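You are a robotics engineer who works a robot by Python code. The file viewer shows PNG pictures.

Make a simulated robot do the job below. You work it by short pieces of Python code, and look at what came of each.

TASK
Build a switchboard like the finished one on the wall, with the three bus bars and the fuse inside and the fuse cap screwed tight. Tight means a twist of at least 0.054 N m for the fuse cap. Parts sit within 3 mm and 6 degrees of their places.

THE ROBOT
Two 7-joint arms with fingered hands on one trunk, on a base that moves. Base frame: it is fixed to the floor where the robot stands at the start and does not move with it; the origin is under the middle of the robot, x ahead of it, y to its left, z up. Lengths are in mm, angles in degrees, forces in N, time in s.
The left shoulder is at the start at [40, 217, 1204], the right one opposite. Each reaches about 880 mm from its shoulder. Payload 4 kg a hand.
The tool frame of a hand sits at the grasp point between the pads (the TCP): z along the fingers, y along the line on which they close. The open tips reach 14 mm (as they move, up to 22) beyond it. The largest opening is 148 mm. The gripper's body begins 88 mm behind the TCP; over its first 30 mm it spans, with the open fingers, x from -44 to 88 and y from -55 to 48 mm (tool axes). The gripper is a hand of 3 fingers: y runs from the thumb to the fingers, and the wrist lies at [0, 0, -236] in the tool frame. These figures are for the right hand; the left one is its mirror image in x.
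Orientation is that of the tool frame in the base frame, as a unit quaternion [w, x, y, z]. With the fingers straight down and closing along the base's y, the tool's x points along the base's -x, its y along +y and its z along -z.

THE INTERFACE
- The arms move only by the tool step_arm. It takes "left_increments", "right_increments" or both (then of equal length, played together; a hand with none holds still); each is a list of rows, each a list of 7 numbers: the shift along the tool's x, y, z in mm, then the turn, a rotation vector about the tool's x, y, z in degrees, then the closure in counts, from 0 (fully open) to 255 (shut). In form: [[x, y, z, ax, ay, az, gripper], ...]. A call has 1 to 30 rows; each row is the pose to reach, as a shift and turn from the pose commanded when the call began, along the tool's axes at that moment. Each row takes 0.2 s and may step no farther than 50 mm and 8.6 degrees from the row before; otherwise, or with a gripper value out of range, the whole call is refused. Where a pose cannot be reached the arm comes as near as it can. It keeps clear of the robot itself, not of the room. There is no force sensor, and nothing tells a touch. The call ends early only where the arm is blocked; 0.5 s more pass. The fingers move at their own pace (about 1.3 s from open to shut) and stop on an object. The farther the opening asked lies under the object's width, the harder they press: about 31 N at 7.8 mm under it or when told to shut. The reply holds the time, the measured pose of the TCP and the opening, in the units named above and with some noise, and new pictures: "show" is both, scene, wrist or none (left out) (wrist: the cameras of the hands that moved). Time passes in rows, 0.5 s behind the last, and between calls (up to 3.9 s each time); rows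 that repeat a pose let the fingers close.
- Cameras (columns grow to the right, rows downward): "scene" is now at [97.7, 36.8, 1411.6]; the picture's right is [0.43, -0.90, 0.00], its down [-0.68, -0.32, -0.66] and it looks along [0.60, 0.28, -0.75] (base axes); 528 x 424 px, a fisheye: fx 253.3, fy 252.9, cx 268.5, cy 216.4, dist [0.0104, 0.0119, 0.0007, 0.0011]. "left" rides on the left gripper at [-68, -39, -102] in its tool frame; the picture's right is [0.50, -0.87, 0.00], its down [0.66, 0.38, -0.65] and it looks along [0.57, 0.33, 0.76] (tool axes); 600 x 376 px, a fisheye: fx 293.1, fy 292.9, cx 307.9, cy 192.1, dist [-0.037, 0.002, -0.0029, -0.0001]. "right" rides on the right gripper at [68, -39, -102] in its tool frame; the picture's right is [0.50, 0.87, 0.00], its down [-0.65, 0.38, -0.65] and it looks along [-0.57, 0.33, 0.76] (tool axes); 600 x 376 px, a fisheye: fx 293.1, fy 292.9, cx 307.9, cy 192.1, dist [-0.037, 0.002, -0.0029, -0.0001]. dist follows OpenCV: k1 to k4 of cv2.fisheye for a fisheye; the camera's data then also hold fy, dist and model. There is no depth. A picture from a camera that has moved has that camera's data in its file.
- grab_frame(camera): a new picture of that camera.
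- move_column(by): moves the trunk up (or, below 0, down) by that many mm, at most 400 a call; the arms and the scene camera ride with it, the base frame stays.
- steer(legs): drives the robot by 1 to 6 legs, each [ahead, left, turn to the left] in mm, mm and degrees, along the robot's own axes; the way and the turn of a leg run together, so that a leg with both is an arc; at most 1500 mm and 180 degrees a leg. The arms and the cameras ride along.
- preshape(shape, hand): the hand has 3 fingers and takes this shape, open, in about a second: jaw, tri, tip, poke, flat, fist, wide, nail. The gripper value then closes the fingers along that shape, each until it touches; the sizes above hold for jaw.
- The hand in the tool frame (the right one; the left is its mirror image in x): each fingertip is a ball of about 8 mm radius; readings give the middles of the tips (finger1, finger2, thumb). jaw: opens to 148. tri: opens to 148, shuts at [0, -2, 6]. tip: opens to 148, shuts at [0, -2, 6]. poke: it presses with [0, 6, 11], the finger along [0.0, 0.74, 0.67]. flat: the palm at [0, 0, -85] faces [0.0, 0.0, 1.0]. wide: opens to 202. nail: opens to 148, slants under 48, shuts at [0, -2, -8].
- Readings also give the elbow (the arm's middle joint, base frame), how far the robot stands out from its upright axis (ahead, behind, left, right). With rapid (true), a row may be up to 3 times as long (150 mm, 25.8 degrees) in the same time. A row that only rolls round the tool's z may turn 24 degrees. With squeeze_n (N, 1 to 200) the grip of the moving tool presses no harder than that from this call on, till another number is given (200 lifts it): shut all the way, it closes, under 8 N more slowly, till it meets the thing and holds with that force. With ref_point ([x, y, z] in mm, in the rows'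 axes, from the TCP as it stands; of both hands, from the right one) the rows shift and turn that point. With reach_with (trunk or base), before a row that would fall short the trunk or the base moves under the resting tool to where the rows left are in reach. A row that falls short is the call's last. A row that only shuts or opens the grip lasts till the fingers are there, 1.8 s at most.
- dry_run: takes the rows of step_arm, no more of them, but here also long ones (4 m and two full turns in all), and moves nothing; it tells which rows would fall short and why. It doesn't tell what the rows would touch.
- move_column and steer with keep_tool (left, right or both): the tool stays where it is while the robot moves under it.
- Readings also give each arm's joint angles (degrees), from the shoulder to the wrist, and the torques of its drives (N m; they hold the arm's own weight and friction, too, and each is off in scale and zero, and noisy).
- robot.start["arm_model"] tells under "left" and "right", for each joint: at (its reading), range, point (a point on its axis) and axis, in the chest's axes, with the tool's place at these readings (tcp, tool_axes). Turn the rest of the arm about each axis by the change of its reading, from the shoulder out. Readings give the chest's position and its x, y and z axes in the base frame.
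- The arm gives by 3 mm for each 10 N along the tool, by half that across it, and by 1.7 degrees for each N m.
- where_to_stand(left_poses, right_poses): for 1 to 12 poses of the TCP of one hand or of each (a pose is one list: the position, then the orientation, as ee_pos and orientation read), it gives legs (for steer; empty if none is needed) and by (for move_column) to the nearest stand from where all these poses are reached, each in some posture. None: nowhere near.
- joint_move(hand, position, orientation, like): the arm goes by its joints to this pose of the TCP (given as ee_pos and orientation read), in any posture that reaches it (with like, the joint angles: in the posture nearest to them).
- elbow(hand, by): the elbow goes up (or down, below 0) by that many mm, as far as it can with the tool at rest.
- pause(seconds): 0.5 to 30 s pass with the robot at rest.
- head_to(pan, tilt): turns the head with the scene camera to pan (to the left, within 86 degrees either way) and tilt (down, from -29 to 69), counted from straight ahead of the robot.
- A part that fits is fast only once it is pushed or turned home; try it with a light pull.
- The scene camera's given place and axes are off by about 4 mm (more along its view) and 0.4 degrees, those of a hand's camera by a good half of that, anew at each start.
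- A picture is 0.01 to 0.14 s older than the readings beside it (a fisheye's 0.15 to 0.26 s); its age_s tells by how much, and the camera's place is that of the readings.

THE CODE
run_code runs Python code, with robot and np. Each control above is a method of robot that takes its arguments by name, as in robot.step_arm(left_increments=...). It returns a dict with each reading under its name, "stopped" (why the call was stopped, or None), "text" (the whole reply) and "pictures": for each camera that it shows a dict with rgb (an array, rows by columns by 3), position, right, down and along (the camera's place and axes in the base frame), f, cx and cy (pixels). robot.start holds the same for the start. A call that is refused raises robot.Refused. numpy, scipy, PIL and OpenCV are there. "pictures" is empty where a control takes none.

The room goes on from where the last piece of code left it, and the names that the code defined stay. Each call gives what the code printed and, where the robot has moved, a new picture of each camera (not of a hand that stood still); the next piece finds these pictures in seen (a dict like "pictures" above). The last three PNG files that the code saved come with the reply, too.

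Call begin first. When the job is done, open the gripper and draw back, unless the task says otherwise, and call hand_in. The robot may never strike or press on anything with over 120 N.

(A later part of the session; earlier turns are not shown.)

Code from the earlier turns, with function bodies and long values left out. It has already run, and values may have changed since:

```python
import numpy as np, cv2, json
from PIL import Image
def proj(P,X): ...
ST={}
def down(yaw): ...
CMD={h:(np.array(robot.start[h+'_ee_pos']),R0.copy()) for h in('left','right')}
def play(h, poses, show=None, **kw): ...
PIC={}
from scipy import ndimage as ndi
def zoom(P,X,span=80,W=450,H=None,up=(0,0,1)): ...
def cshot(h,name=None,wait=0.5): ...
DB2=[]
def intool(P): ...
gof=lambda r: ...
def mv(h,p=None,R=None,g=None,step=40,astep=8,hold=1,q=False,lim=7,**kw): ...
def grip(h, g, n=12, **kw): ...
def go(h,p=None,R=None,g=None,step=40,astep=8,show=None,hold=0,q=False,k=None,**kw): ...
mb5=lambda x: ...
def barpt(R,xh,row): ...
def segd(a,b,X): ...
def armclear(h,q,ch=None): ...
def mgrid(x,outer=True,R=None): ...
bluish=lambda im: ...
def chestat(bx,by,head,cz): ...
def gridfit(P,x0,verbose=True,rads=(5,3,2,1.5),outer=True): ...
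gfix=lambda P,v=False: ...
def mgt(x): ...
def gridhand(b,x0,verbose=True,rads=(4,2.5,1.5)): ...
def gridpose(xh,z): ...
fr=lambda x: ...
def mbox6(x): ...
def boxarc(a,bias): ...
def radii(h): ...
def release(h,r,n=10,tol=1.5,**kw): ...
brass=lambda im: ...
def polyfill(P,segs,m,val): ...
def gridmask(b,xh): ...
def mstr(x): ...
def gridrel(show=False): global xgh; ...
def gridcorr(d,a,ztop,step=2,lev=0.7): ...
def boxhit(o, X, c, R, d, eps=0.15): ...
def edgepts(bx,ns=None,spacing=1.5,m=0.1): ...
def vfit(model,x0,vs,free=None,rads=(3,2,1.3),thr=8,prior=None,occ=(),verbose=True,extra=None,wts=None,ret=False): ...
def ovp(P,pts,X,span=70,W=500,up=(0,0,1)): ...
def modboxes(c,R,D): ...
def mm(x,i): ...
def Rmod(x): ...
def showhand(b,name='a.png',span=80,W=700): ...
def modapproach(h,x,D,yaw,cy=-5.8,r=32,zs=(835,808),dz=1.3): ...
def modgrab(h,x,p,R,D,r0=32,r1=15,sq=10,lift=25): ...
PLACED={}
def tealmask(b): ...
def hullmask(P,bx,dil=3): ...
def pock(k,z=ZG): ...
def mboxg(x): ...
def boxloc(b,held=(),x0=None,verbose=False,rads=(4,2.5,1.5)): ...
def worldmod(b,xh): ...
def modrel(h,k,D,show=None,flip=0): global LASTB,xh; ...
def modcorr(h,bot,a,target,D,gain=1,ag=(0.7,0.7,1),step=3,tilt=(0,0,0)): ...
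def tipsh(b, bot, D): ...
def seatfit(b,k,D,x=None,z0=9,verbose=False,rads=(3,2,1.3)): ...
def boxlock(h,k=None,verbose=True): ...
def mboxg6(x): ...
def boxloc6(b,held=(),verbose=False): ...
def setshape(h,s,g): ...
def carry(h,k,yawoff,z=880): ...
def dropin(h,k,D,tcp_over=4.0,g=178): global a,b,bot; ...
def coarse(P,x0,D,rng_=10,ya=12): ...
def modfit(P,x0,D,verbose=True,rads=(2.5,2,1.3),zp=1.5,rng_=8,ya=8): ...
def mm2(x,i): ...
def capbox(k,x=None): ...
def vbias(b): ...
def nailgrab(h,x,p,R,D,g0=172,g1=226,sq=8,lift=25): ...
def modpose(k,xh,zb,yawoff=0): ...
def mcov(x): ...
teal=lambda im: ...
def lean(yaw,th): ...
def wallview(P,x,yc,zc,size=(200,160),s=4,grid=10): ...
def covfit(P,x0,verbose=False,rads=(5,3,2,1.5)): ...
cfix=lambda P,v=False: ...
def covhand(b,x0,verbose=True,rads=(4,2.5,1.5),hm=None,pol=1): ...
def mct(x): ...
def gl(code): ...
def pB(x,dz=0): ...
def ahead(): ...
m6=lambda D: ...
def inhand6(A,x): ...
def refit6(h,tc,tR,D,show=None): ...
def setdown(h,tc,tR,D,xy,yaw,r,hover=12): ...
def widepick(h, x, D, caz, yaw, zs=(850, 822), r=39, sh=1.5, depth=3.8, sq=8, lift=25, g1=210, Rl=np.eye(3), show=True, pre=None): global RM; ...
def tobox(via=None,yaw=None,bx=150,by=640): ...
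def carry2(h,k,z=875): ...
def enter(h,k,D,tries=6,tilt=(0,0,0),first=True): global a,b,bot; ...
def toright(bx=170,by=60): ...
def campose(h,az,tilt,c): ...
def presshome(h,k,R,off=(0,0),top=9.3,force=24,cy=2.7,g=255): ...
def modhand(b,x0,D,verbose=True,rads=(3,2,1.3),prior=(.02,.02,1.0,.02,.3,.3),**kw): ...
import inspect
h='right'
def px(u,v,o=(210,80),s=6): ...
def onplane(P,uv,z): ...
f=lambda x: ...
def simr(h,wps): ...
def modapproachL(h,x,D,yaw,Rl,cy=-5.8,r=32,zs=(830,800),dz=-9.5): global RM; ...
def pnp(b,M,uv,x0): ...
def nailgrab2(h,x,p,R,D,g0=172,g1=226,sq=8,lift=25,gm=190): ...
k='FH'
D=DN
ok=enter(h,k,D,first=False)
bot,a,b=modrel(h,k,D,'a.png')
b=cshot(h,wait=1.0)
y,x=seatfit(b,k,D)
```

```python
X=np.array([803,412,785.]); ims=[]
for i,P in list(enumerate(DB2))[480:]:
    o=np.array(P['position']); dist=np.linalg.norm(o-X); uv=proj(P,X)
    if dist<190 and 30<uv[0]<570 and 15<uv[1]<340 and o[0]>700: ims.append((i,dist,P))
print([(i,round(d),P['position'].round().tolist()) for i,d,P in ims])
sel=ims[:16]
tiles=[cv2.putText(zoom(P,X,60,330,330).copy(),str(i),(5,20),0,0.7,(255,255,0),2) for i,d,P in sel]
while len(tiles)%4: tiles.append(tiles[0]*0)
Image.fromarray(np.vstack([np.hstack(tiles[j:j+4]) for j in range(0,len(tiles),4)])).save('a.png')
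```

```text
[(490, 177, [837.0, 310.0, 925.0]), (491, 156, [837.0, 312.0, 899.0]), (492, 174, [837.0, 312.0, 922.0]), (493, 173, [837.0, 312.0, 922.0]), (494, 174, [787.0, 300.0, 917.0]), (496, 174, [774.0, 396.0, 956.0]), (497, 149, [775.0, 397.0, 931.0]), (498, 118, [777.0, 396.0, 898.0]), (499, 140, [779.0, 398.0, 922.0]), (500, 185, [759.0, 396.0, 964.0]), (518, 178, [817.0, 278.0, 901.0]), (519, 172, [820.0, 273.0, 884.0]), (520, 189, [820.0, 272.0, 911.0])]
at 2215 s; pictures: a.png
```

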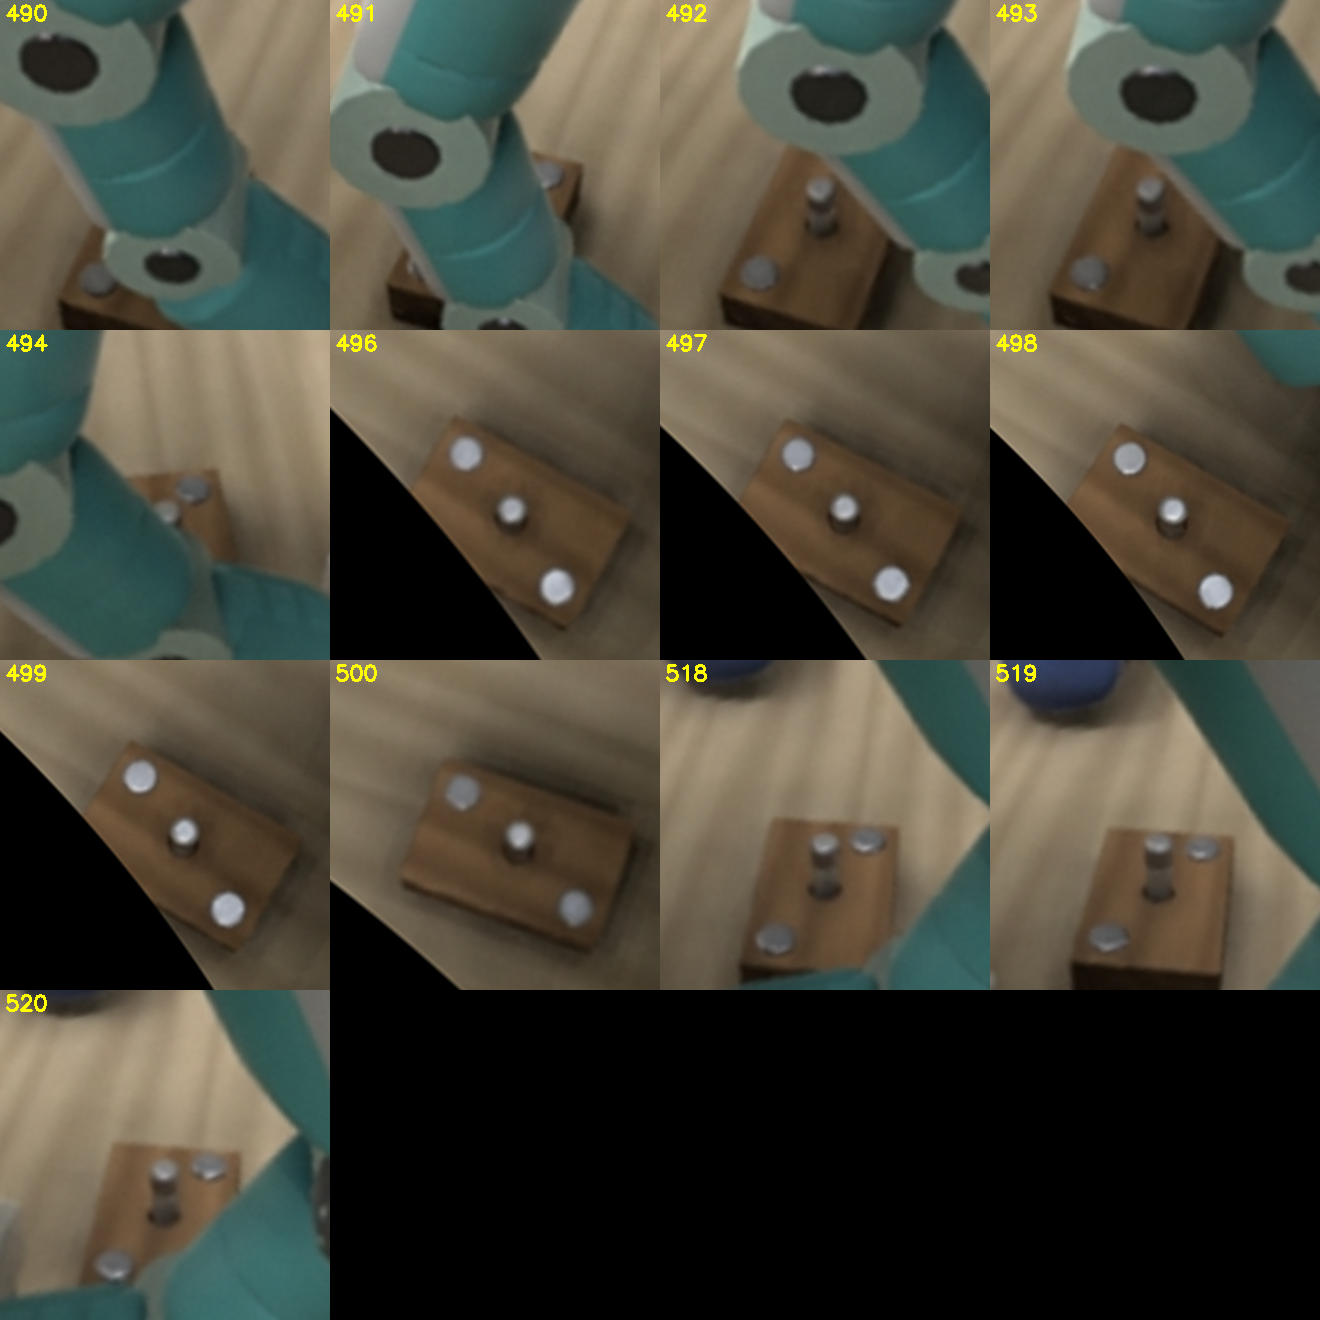

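```python
def zray(P,X,span,W,u,v,up=(0,0,1)):
    o=np.array(P['position'],float);a=np.array(X,float)-o;dist=np.linalg.norm(a);a/=dist
    r=np.cross(a,up);r/=np.linalg.norm(r);d=np.cross(a,r); f=W/2/(span/2/dist)
    w=a+r*(u-W/2)/f+d*(v-W/2)/f; return o,w/np.linalg.norm(w)
def tri(rays):
    A_=sum(np.eye(3)-np.outer(w,w) for o,w in rays); b_=sum((np.eye(3)-np.outer(w,w))@o for o,w in rays); X=np.linalg.solve(A_,b_)
    return X,[round(float(np.linalg.norm((np.eye(3)-np.outer(w,w))@(X-o))),1) for o,w in rays]
print(tri([zray(DB2[i],X,60,330,u,v) for i,u,v in [(492,159,186),(496,181,179),(498,182,180),(500,189,174),(518,164,184),(519,167,183)]]))
print(tri([zray(DB2[i],X,60,330,u,v) for i,u,v in [(492,161,225),(498,182,194),(518,165,229),(519,168,231)]]))
print(tri([zray(DB2[i],X,60,330,u,v) for i,u,v in [(492,99,272),(498,225,261),(518,116,278),(519,118,277)]]))
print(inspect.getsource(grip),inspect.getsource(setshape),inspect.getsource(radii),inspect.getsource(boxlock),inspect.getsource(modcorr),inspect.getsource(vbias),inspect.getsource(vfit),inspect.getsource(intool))
```

```text
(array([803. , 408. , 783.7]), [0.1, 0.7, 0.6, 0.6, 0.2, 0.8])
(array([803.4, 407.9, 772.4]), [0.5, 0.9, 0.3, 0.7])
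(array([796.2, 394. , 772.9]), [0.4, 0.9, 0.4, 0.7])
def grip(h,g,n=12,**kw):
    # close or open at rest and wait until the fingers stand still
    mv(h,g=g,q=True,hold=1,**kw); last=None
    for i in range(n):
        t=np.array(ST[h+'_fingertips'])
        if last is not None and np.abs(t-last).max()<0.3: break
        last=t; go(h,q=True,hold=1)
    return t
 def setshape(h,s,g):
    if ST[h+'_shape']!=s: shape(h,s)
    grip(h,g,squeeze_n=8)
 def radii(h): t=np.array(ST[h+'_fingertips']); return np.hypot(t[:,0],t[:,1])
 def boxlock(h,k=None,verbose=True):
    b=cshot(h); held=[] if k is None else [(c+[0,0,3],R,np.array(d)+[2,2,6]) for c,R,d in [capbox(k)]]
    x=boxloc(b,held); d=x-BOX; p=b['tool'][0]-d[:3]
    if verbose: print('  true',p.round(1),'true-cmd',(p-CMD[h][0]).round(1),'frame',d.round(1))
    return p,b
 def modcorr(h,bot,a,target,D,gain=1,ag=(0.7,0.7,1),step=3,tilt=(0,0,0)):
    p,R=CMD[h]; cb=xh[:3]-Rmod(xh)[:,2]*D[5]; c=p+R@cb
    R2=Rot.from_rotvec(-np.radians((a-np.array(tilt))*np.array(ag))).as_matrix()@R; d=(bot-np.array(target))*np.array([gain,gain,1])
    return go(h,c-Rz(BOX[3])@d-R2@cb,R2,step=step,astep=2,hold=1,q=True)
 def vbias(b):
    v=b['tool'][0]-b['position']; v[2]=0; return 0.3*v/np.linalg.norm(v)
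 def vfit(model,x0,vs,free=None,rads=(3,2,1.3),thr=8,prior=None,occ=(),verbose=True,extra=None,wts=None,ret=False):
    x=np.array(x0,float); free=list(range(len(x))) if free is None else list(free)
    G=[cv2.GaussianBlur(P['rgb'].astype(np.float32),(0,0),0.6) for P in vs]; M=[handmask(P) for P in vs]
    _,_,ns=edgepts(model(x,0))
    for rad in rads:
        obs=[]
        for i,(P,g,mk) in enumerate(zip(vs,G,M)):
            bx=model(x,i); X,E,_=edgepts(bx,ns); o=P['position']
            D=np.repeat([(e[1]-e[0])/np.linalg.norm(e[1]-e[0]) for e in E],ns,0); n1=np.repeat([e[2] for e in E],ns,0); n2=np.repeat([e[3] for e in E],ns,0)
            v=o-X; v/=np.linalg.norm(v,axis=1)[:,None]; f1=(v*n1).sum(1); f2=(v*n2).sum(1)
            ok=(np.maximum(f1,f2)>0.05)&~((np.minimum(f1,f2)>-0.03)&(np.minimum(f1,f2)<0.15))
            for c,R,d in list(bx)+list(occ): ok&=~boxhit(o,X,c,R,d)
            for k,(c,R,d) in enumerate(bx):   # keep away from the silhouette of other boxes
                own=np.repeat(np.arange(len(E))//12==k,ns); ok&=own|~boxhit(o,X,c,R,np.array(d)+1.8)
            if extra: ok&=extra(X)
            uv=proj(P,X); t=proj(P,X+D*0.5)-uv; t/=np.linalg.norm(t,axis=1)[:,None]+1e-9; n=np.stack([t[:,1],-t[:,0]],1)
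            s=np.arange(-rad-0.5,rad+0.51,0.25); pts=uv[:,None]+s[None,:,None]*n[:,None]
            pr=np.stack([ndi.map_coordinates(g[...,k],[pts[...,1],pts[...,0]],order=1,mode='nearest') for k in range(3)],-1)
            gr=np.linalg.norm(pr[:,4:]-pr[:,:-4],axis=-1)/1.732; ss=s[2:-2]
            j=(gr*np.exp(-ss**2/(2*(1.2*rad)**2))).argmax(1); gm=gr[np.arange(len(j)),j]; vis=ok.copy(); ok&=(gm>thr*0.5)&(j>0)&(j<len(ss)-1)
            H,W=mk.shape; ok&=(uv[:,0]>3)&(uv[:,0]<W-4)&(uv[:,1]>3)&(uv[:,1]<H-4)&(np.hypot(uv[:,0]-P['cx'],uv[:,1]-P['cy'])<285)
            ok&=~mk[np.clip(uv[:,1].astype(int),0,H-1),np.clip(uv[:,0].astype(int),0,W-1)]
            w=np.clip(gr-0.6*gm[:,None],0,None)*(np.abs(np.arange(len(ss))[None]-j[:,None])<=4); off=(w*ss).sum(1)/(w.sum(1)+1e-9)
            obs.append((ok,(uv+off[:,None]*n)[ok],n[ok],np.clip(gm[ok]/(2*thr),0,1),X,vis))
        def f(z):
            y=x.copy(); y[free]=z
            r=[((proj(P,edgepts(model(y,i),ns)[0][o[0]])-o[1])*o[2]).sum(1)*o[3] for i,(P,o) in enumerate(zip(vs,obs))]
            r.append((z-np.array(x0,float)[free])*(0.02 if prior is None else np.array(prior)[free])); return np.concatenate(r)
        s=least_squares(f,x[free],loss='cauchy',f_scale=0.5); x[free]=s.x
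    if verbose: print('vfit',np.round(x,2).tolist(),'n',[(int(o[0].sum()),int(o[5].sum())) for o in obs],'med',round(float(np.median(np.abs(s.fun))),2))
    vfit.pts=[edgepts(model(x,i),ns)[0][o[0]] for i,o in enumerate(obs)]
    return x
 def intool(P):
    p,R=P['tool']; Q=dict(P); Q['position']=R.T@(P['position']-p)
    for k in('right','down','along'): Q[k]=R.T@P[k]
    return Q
at 2215 s; pictures: none, as the robot has not moved
```

```python
mv(h,[545,670,1000],down(150),step=30,q=True); setshape(h,'jaw',gof(22))
wps=[((620,610,1078),down(110)),((740,500,1078),down(96)),((803,400,1078),down(96)),((803,408,860),down(96)),((803,408,789),down(96))]
simr(h,wps)
for p,R in wps[:4]: mv(h,p,R,step=30,astep=6,q=True)
mv(h,[803,408,815],step=10)
A=cshot(h); XF=np.array([803,408,783.7]); 
cyl=lambda c,r,n=24:np.array([[c[0]+r*np.cos(t),c[1]+r*np.sin(t),c[2]] for t in np.linspace(0,2*np.pi,n,endpoint=False)])
Image.fromarray(ovp(A,np.r_[cyl(XF,2.5),cyl(XF-[0,0,11.3],3)],XF,50,900)).save('a.png'); print(A['tool'][0],A['tips'].tolist())
```

```text
[620, 610, 1078] (0, [88, 45, -93, 118, 121, -106, -49], [721.0, 350.0, 1328.0]) [301, 293, 220]
[740, 500, 1078] (0, [87, 65, -90, 110, 121, -106, -63], [709.0, 223.0, 1326.0]) [302, 296, 161]
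[803, 400, 1078] (0, [84, 78, -88, 103, 122, -106, -83], [680.0, 150.0, 1328.0]) [301, 296, 175]
[803, 408, 860] (0, [59, 66, -93, 86, 97, -69, -99], [690.0, 201.0, 1246.0]) [219, 131, 113]
[803, 408, 789] (0, [52, 59, -93, 74, 95, -59, -106], [685.0, 230.0, 1205.0]) [178, 95, 115]
right to [803. 408. 815.] err [0.2 0.1 2.8] [-0.3  0.  -0.3] w 27.8 j [55, 63, -93, 80, 95, -63, -102] t 2228.0
[803.2 407.7 817.5] [[19.7, 11.3, 6.5], [-19.1, 10.4, 6.1], [0.1, -21.5, 6.3]]
at 2229 s; pictures: scene, right, a.png
```

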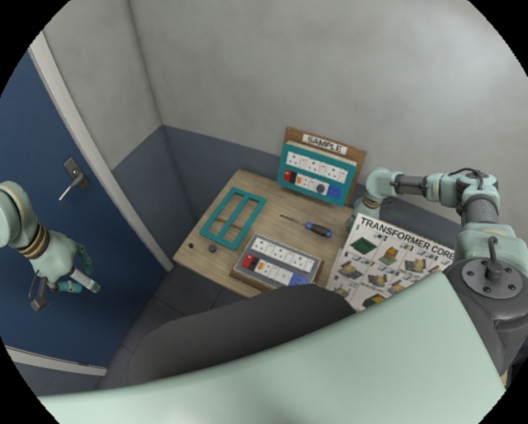

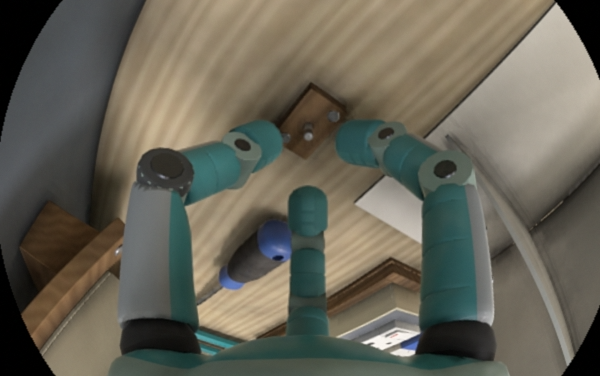

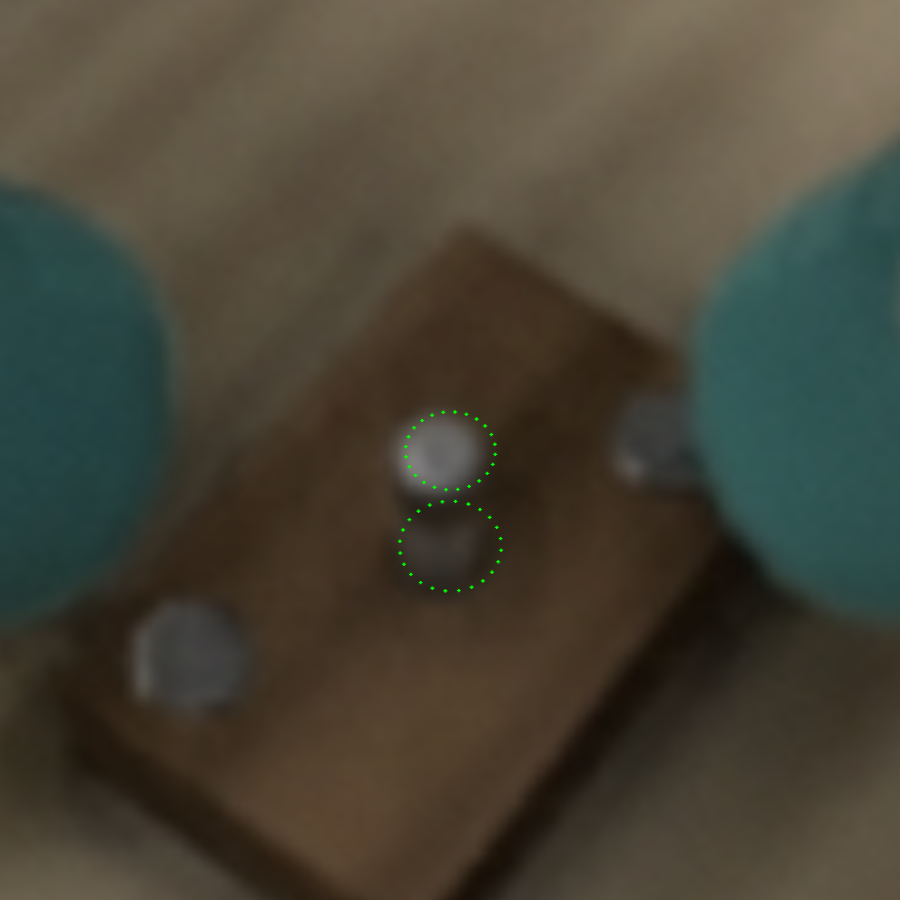

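```python
def blob(P,X,span=14,W=140,rad=3.6,sign=1,show=None,frac=0.5):
    im=zoom(P,X,span,W,W).astype(float).mean(2)*sign; s=W/span; yy,xx=np.mgrid[:W,:W]; c=np.array([W/2,W/2])
    g=ndi.gaussian_filter(im,1.3*s); g[np.hypot(xx-c[0],yy-c[1])>3*s]=-1e9; c=np.array(np.unravel_index(g.argmax(),g.shape)[::-1],float)
    for i in range(4):
        rr=np.hypot(xx-c[0],yy-c[1]); hi=np.median(im[rr<1.2*s]); lo=np.median(im[(rr>rad*s*0.9)&(rr<rad*s*1.1)])
        w=np.clip((im-lo)/(hi-lo)-frac+0.15,0,0.3)*(rr<rad*s); c=np.array([(w*xx).sum(),(w*yy).sum()])/w.sum()
    return zray(P,X,span,W,*c)
V=[A]
for yw in (140,30,80):
    mv(h,[803,408,812],down(yw),q=True); V.append(cshot(h))
rays=[blob(P,XF) for P in V]; XF2,res=tri(rays); print(XF2,res,[P['tool'][0].round(1).tolist() for P in V])
Image.fromarray(np.hstack([ovp(P,np.r_[cyl(XF2,2.5),cyl(XF2-[0,0,11.3],3)],XF,40,400) for P in V])).save('a.png')
```

```text
[803.7 407.3 784.3] [1.1, 1.1, 0.8, 0.7] [[803.2, 407.7, 817.5], [803.4, 409.3, 814.1], [805.8, 407.8, 813.5], [804.7, 407.4, 814.0]]
at 2237 s; pictures: scene, right, a.png
```

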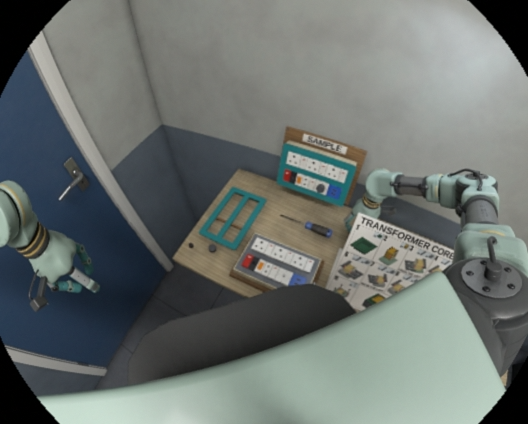

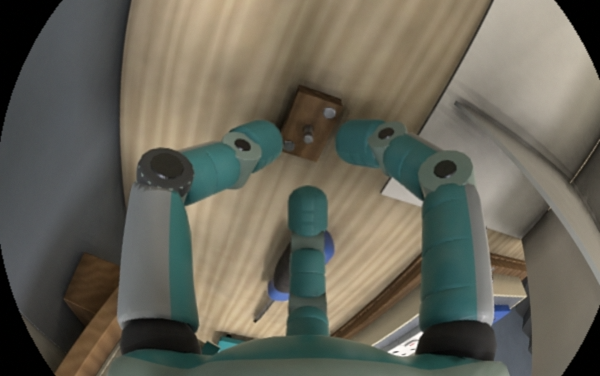

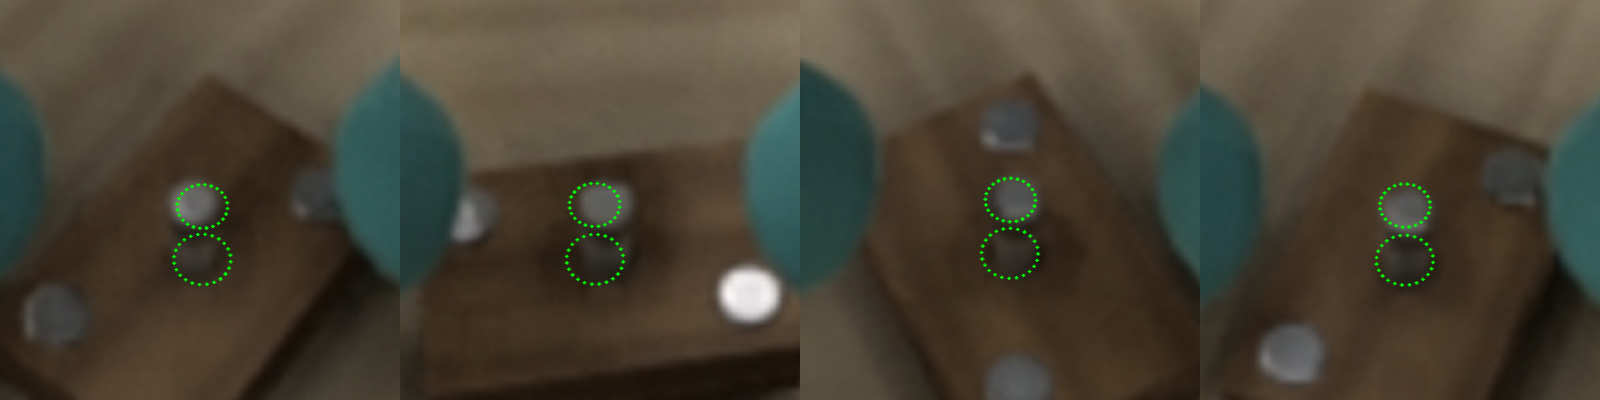

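```python
XF=np.array([803.5,407.6,784.1]); R=down(80); mv(h,[803.2,407.6,797],R,g=gof(17),step=4,q=True)
def fuserel(z=784.1):
    A=cshot(h); o,w=blob(A,XF); X=o+w*(z-o[2])/w[2]; p,R=A['tool']; print('fuse - tool',(X-p).round(2),'err',(p-CMD[h][0]).round(1)); return X-p,A
for zt in (-8,-5.2,-5.2,-5.2):
    d,A=fuserel(); e=d-[0,0,zt]
    if zt==-5.2 and np.abs(e).max()<0.45: break
    go(h,CMD[h][0]+e*[0.8,0.8,0.85],step=2,hold=1,q=True)
d,A=fuserel(); p,R=A['tool']; print(A['tips'].tolist())
tips=p+A['tips']@R.T+[0,0,-1.5]
Image.fromarray(ovp(A,np.r_[cyl(p+[0,0,-5.2],2.5),tips],p+[0,0,-7],50,900)).save('a.png')
```

```text
fuse - tool [ -1.2  -1.1 -15.1] err [1.9 1.1 2.2]
fuse - tool [-0.4 -0.4 -9.2] err [1.8 0.7 2.4]
fuse - tool [-0.7 -0.5 -5.4] err [1.8 1.3 1.9]
fuse - tool [ 0.   0.8 -5.8] err [2.4 0.7 2.5]
fuse - tool [-0.   0.7 -5.8] err [2.4 0.2 3. ]
[[15.2, 8.4, 6.9], [-13.5, 8.1, 6.3], [0.1, -16.6, 5.3]]
at 2244 s; pictures: scene, right, a.png
```

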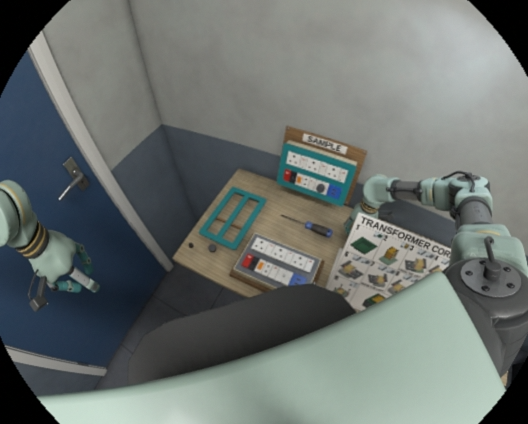

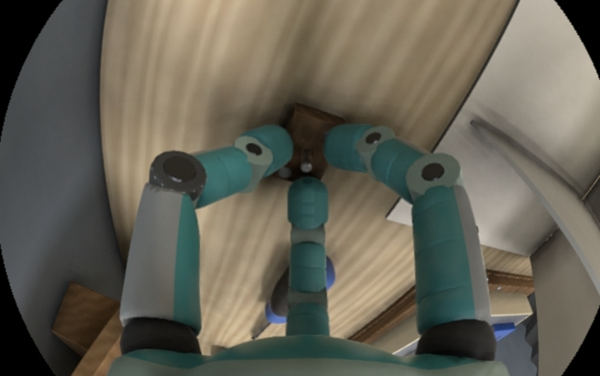

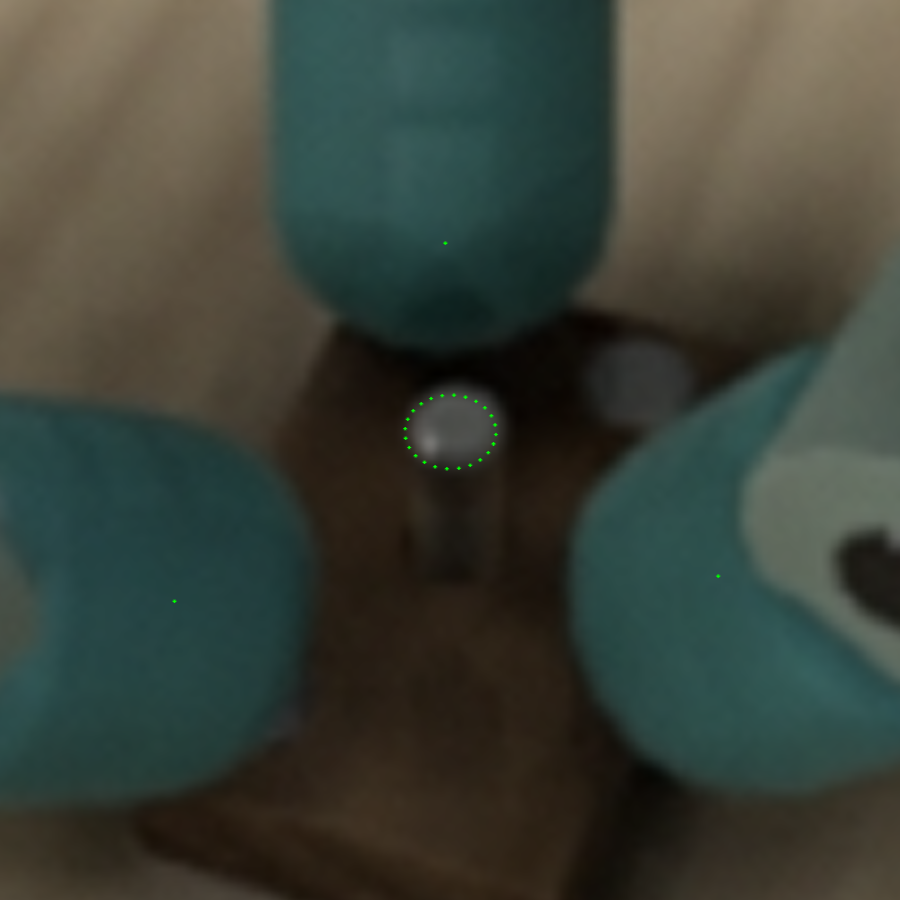

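```python
go(h,CMD[h][0]+[0.6,0.6,-0.2],step=1,hold=1,q=True); d,A=fuserel()
Image.fromarray(ovp(A,cyl(A['tool'][0]+[0,0,-5.2],2.5),A['tool'][0]+[0,0,-7],50,600)).save('b.png')
p,R=CMD[h]; play(h,[(p,R,g) for g in (231,238,245,253,253,253,253)],squeeze_n=6); print(grip(h,253).round(1).tolist(),ST[h+'_grip_width'])
A=cshot(h); p,R=A['tool']
def bright(im,k=1.8): return np.clip((im.astype(float)/255*k)**0.85*255,0,255).astype(np.uint8)
Image.fromarray(bright(ovp(A,cyl(p+[0,0,-5.2],2.5),p+[0,0,-7],50,900))).save('a.png')
```

```text
fuse - tool [-0.1  0.4 -6.3] err [0.6 1.4 3.7]
[[7.1, 3.8, 4.4], [-6.8, 4.2, 4.0], [-0.1, -8.8, 3.7]] 9.8
at 2249 s; pictures: scene, right, b.png, a.png
```

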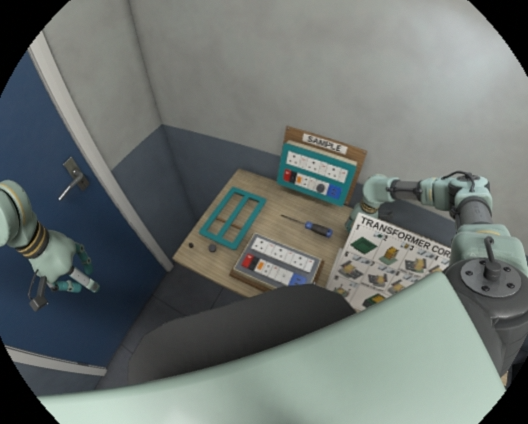

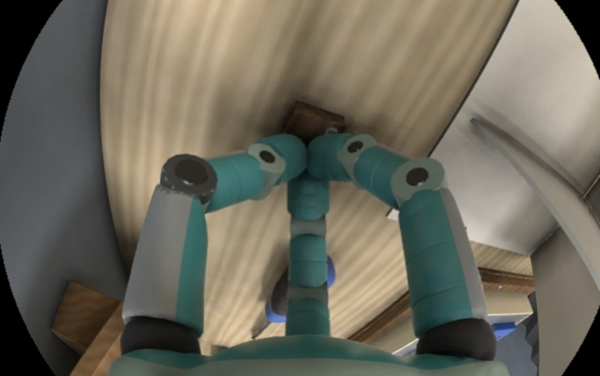

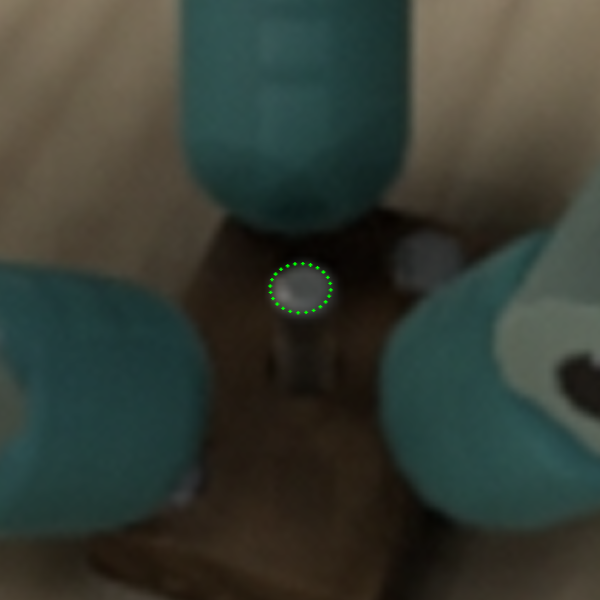

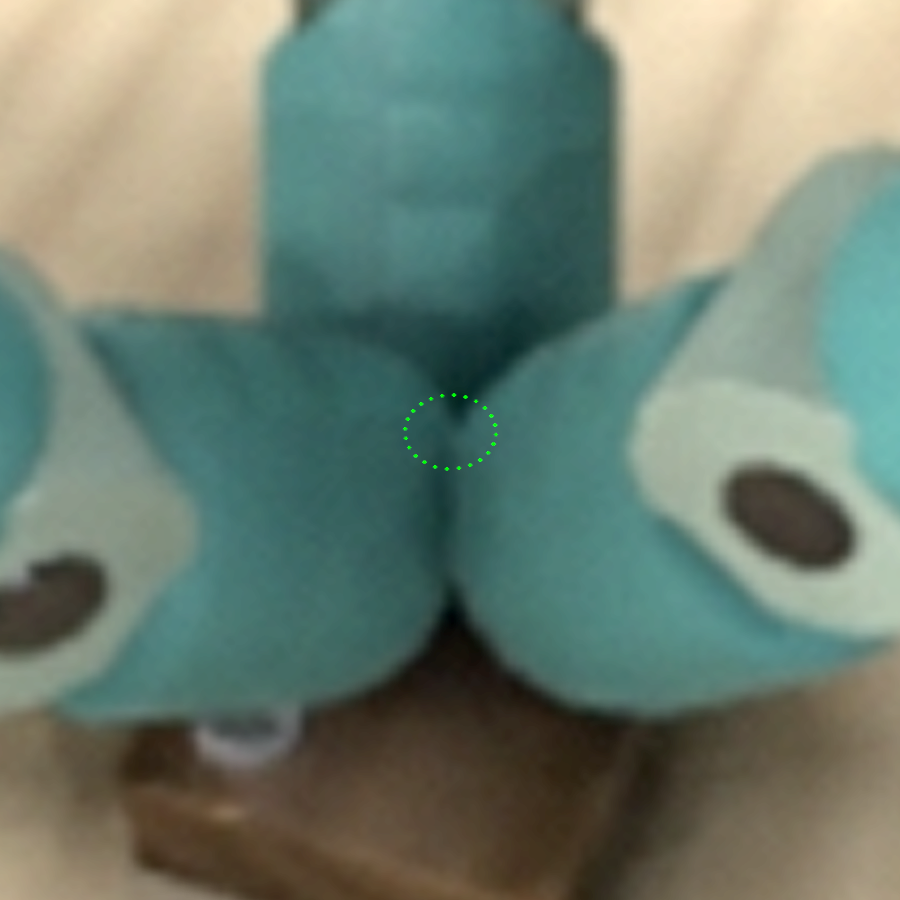

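```python
print(A['tool'][0],CMD[h][0],ST[h+'_torques'] if h+'_torques' in ST else [k for k in ST])
release(h,17); d,A=fuserel(); print(A['tips'].tolist()); p,R=A['tool']
Image.fromarray(bright(ovp(A,cyl(p+[0,0,-5.2],2.5),p+[0,0,-7],50,900))).save('a.png')
```

```text
[802.6 408.6 790.8] [801.9 407.2 786.7] ['stopped', 'text', 'time', 'left_ee_pos', 'left_orientation', 'left_grip_width', 'left_shape', 'left_fingertips', 'left_joint angles', 'left_joint torques', 'left_elbow', 'right_ee_pos', 'right_orientation', 'right_grip_width', 'right_shape', 'right_fingertips', 'right_joint angles', 'right_joint torques', 'right_elbow', 'trunk travel left (down, up)', 'robot x, y, heading', 'stands out', 'chest position', 'chest axes', 'head pan, tilt', "left joints allow a turn about the tool's z of", 'taken', 'left hand out of reach, approached as far as the arm can', "right joints allow a turn about the tool's z of", 'stopped in row 5 (left hand)', 'right hand out of reach, approached as far as the arm can']
release [16.2 16.6 15.9] 0
fuse - tool [-0.1  0.5 -6.4] err [0.7 1.4 3.8]
[[15.0, 8.5, 6.4], [-14.5, 8.0, 5.8], [0.0, -17.1, 5.8]]
at 2251 s; pictures: scene, right, a.png
```

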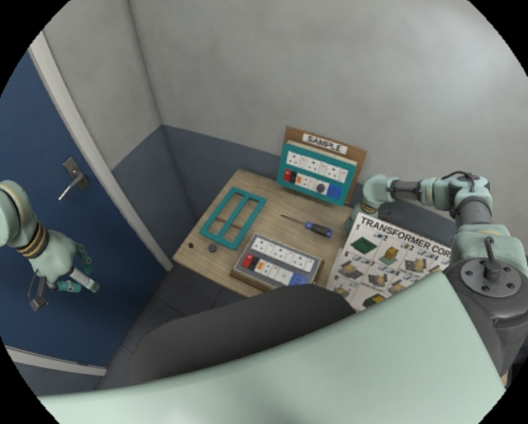

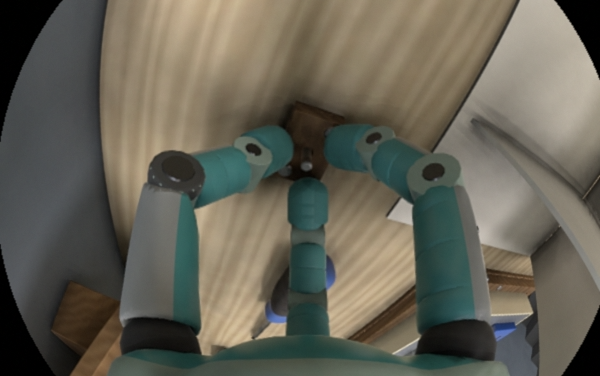

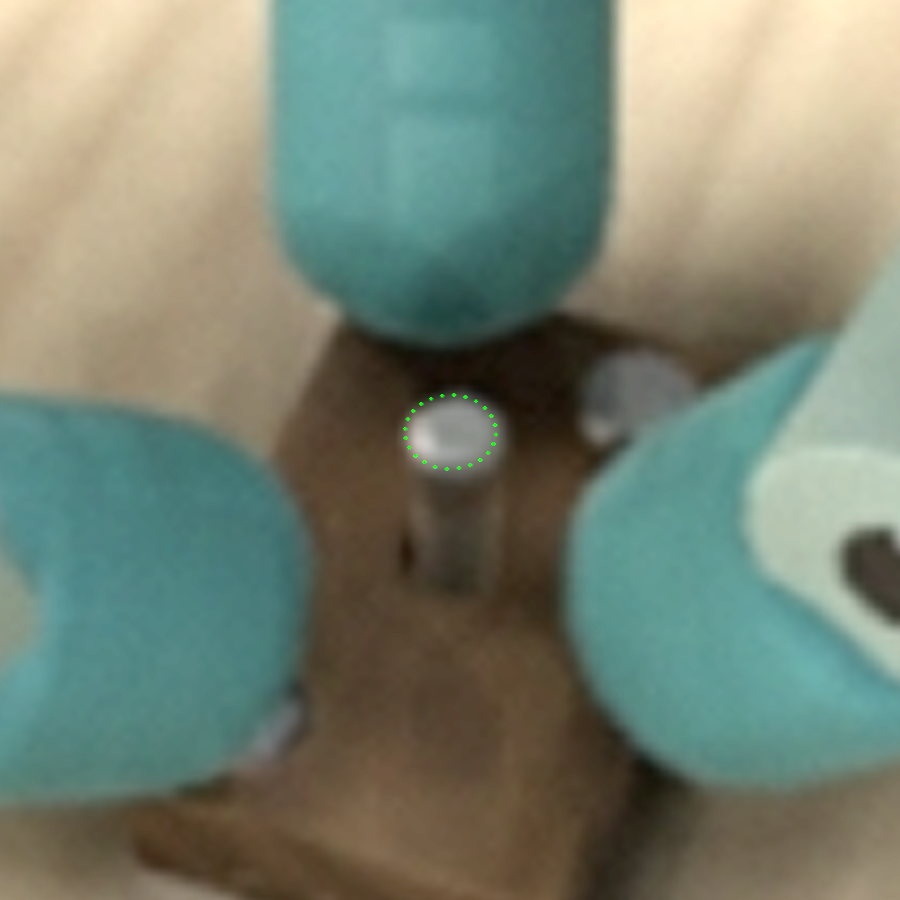

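```python
for i in range(5):
    go(h,CMD[h][0]+[d[0]*0.6,d[1]*0.6,-1.1],step=1.2,hold=1,q=True); d,A=fuserel(); print('   tool',A['tool'][0].round(1),A['tips'].tolist())
p,R=A['tool']; Image.fromarray(bright(ovp(A,cyl(p+[0,0,d[2]],2.5),p+[0,0,-7],50,900))).save('a.png')
```

```text
fuse - tool [-0.3  0.6 -5. ] err [2.9 0.4 3.5]
   tool [804.7 407.9 789.1] [[15.0, 8.5, 6.4], [-14.5, 8.0, 5.8], [0.0, -17.1, 5.8]]
fuse - tool [ 0.3 -0.3 -3.8] err [1.7 1.5 3.4]
   tool [803.4 409.3 787.9] [[15.0, 8.2, 6.0], [-14.5, 8.0, 5.8], [0.0, -17.1, 5.8]]
fuse - tool [ 1.2 -1.5 -2.1] err [0.5 1.8 2.8]
   tool [802.4 409.4 786.2] [[15.0, 8.2, 6.0], [-13.7, 8.7, 5.0], [0.0, -17.1, 5.8]]
fuse - tool [ 0.6 -1.2 -2.6] err [1.  2.4 4.4]
   tool [803.6 409.1 786.7] [[16.0, 9.3, 6.3], [-13.6, 8.3, 6.3], [0.0, -17.1, 5.8]]
fuse - tool [ 0.2 -0.3 -2.6] err [0.7 2.9 5.5]
   tool [803.6 408.9 786.7] [[13.6, 8.8, 6.2], [-14.8, 9.3, 6.2], [0.0, -17.1, 5.8]]
at 2257 s; pictures: scene, a.png
```

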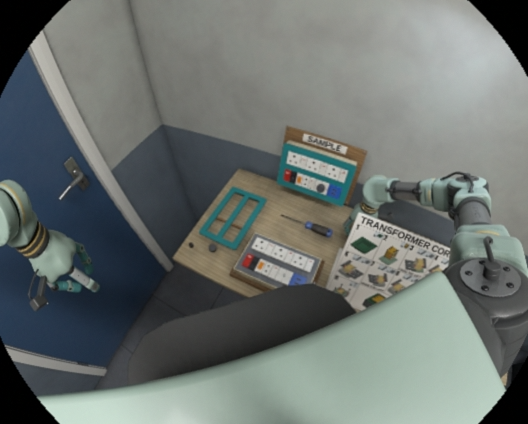

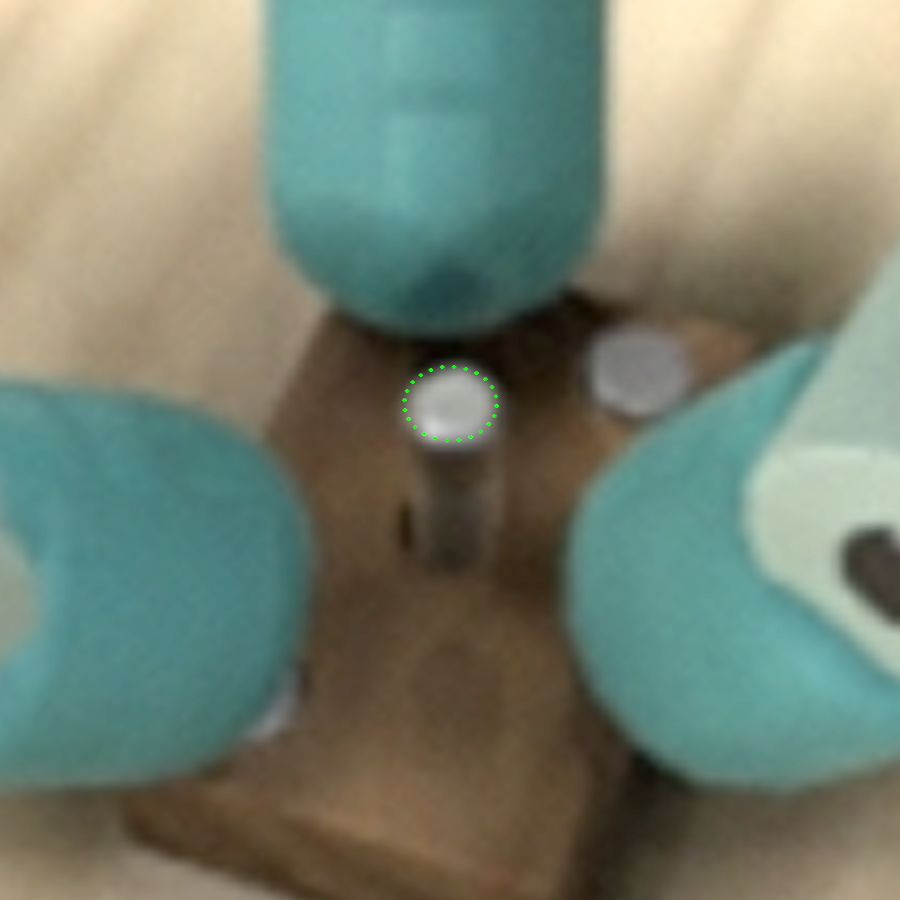

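```python
go(h,CMD[h][0]+[0.4,0,2.2],step=1.2,hold=1,q=True); d,A=fuserel(); print(A['tool'][0])
if np.hypot(*d[:2])>0.8: go(h,CMD[h][0]+[d[0]*0.8,d[1]*0.8,0],step=1.2,hold=1,q=True); d,A=fuserel()
p,R=CMD[h]; play(h,[(p,R,g) for g in (231,238,245,253,253,253,253)],squeeze_n=6); print(grip(h,253).round(1).tolist(),ST[h+'_grip_width'])
A=cshot(h); p,R=A['tool']; print(p)
Image.fromarray(bright(ovp(A,cyl(p+[0,0,d[2]],2.5),p+[0,0,-7],50,900))).save('a.png')
```

```text
fuse - tool [ 0.2 -1.  -2.5] err [-1.   2.7  3.2]
[802.3 408.7 786.6]
fuse - tool [-0.   0.4 -3. ] err [0.7 1.8 3.7]
[[7.6, 5.6, 2.0], [-7.9, 5.0, 3.2], [-0.7, -12.0, 4.1]] 15.9
[803.9 405.6 785.1]
at 2278 s; pictures: scene, a.png
```

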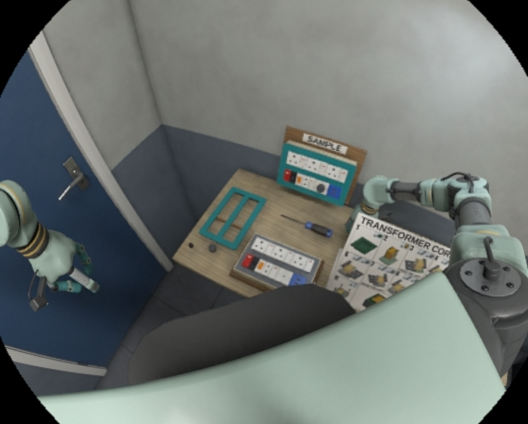

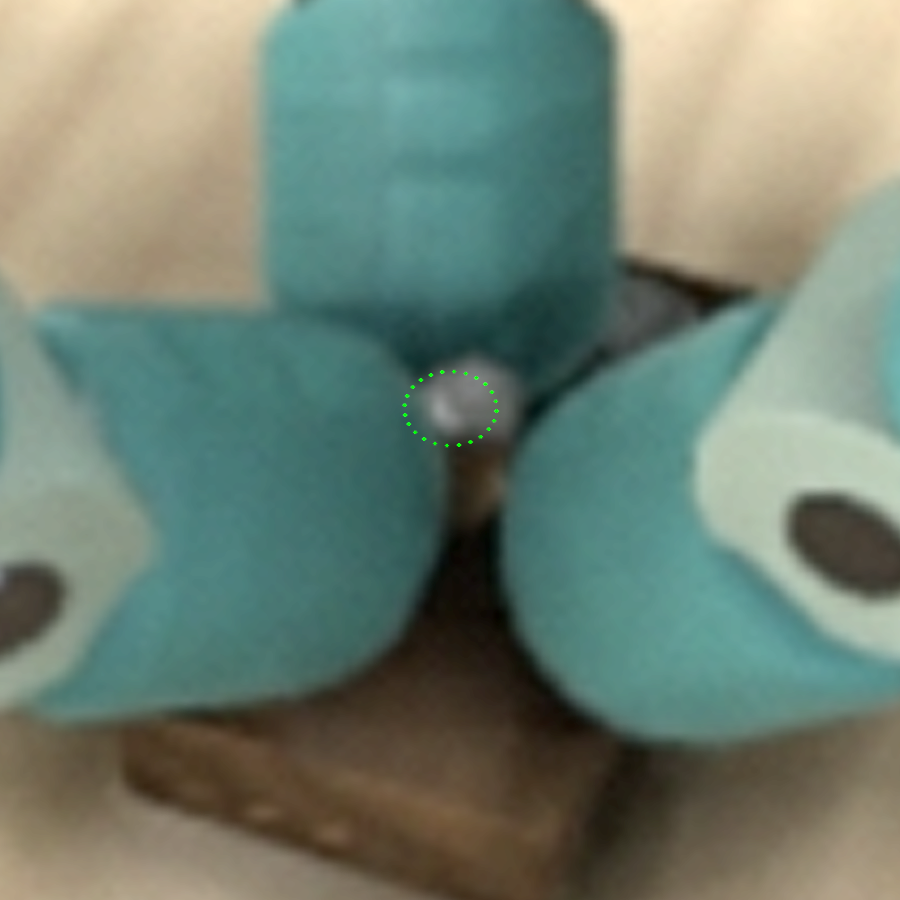

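```python
print(CMD[h][0], ST['right_joint angles'])
go(h,CMD[h][0]+[0,0,3],step=1,hold=3,q=True); A=cshot(h); p,R=A['tool']; print(p,A['tips'].tolist(),ST[h+'_grip_width'],ST['time'])
Image.fromarray(bright(ovp(A,cyl(p+[0,0,-2],2.5),p+[0,0,-7],50,900))).save('a.png')
```

```text
[803.5 405.2 783.4] [52.4, 59.9, -94.0, 74.9, 94.6, -58.5, -89.2]
[803.9 406.4 788.7] [[6.0, 3.5, 5.3], [-7.8, 5.8, 6.4], [0.0, -8.9, 4.9]] 3.0 2281.8
at 2282 s; pictures: scene, right, a.png
```

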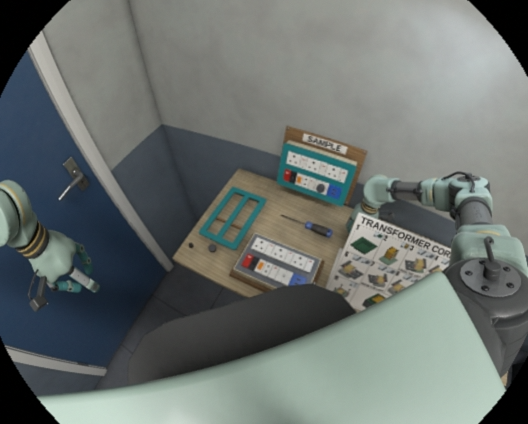

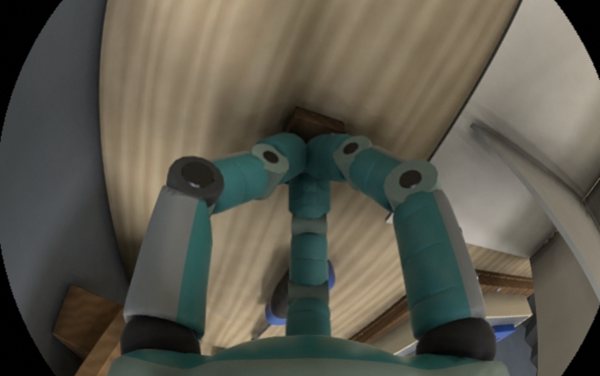

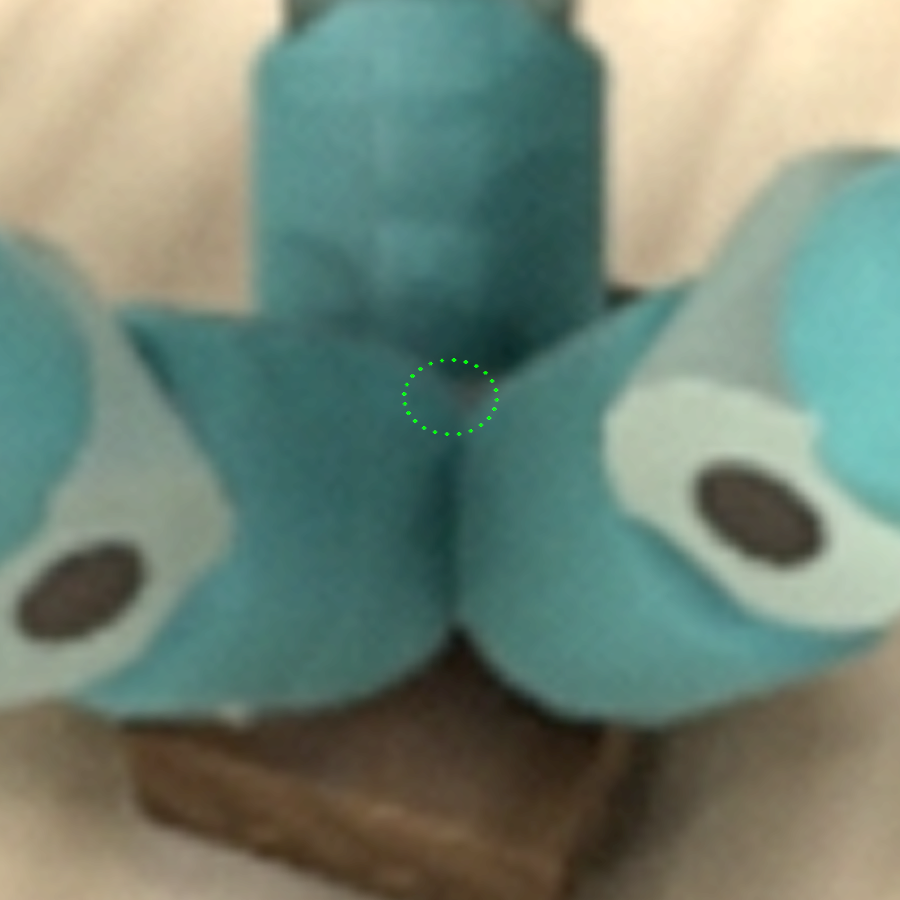

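```python
p0,R=CMD[h]; go(h,p0+[0,0,11],step=1.5,hold=1,q=True); A1=cshot(h); print(A1['tool'][0],A1['tips'].tolist(),ST[h+'_grip_width'])
go(h,p0+[0,0,26],step=3,hold=1,q=True); A=cshot(h); p,R=A['tool']; print(p,A['tips'].tolist(),ST[h+'_grip_width'])
Image.fromarray(np.hstack([bright(zoom(P,P['tool'][0]+[0,0,-18],55,700,700)) for P in (A1,A)])).save('a.png')
```

```text
[803.8 406.2 799.4] [[6.6, 2.9, 6.0], [-6.7, 4.9, 7.1], [1.1, -8.6, 6.3]] 0.9
[805.  406.3 814.7] [[6.6, 2.9, 6.0], [-6.7, 4.9, 7.1], [1.1, -8.6, 6.3]] 0.9
at 2286 s; pictures: scene, right, a.png
```

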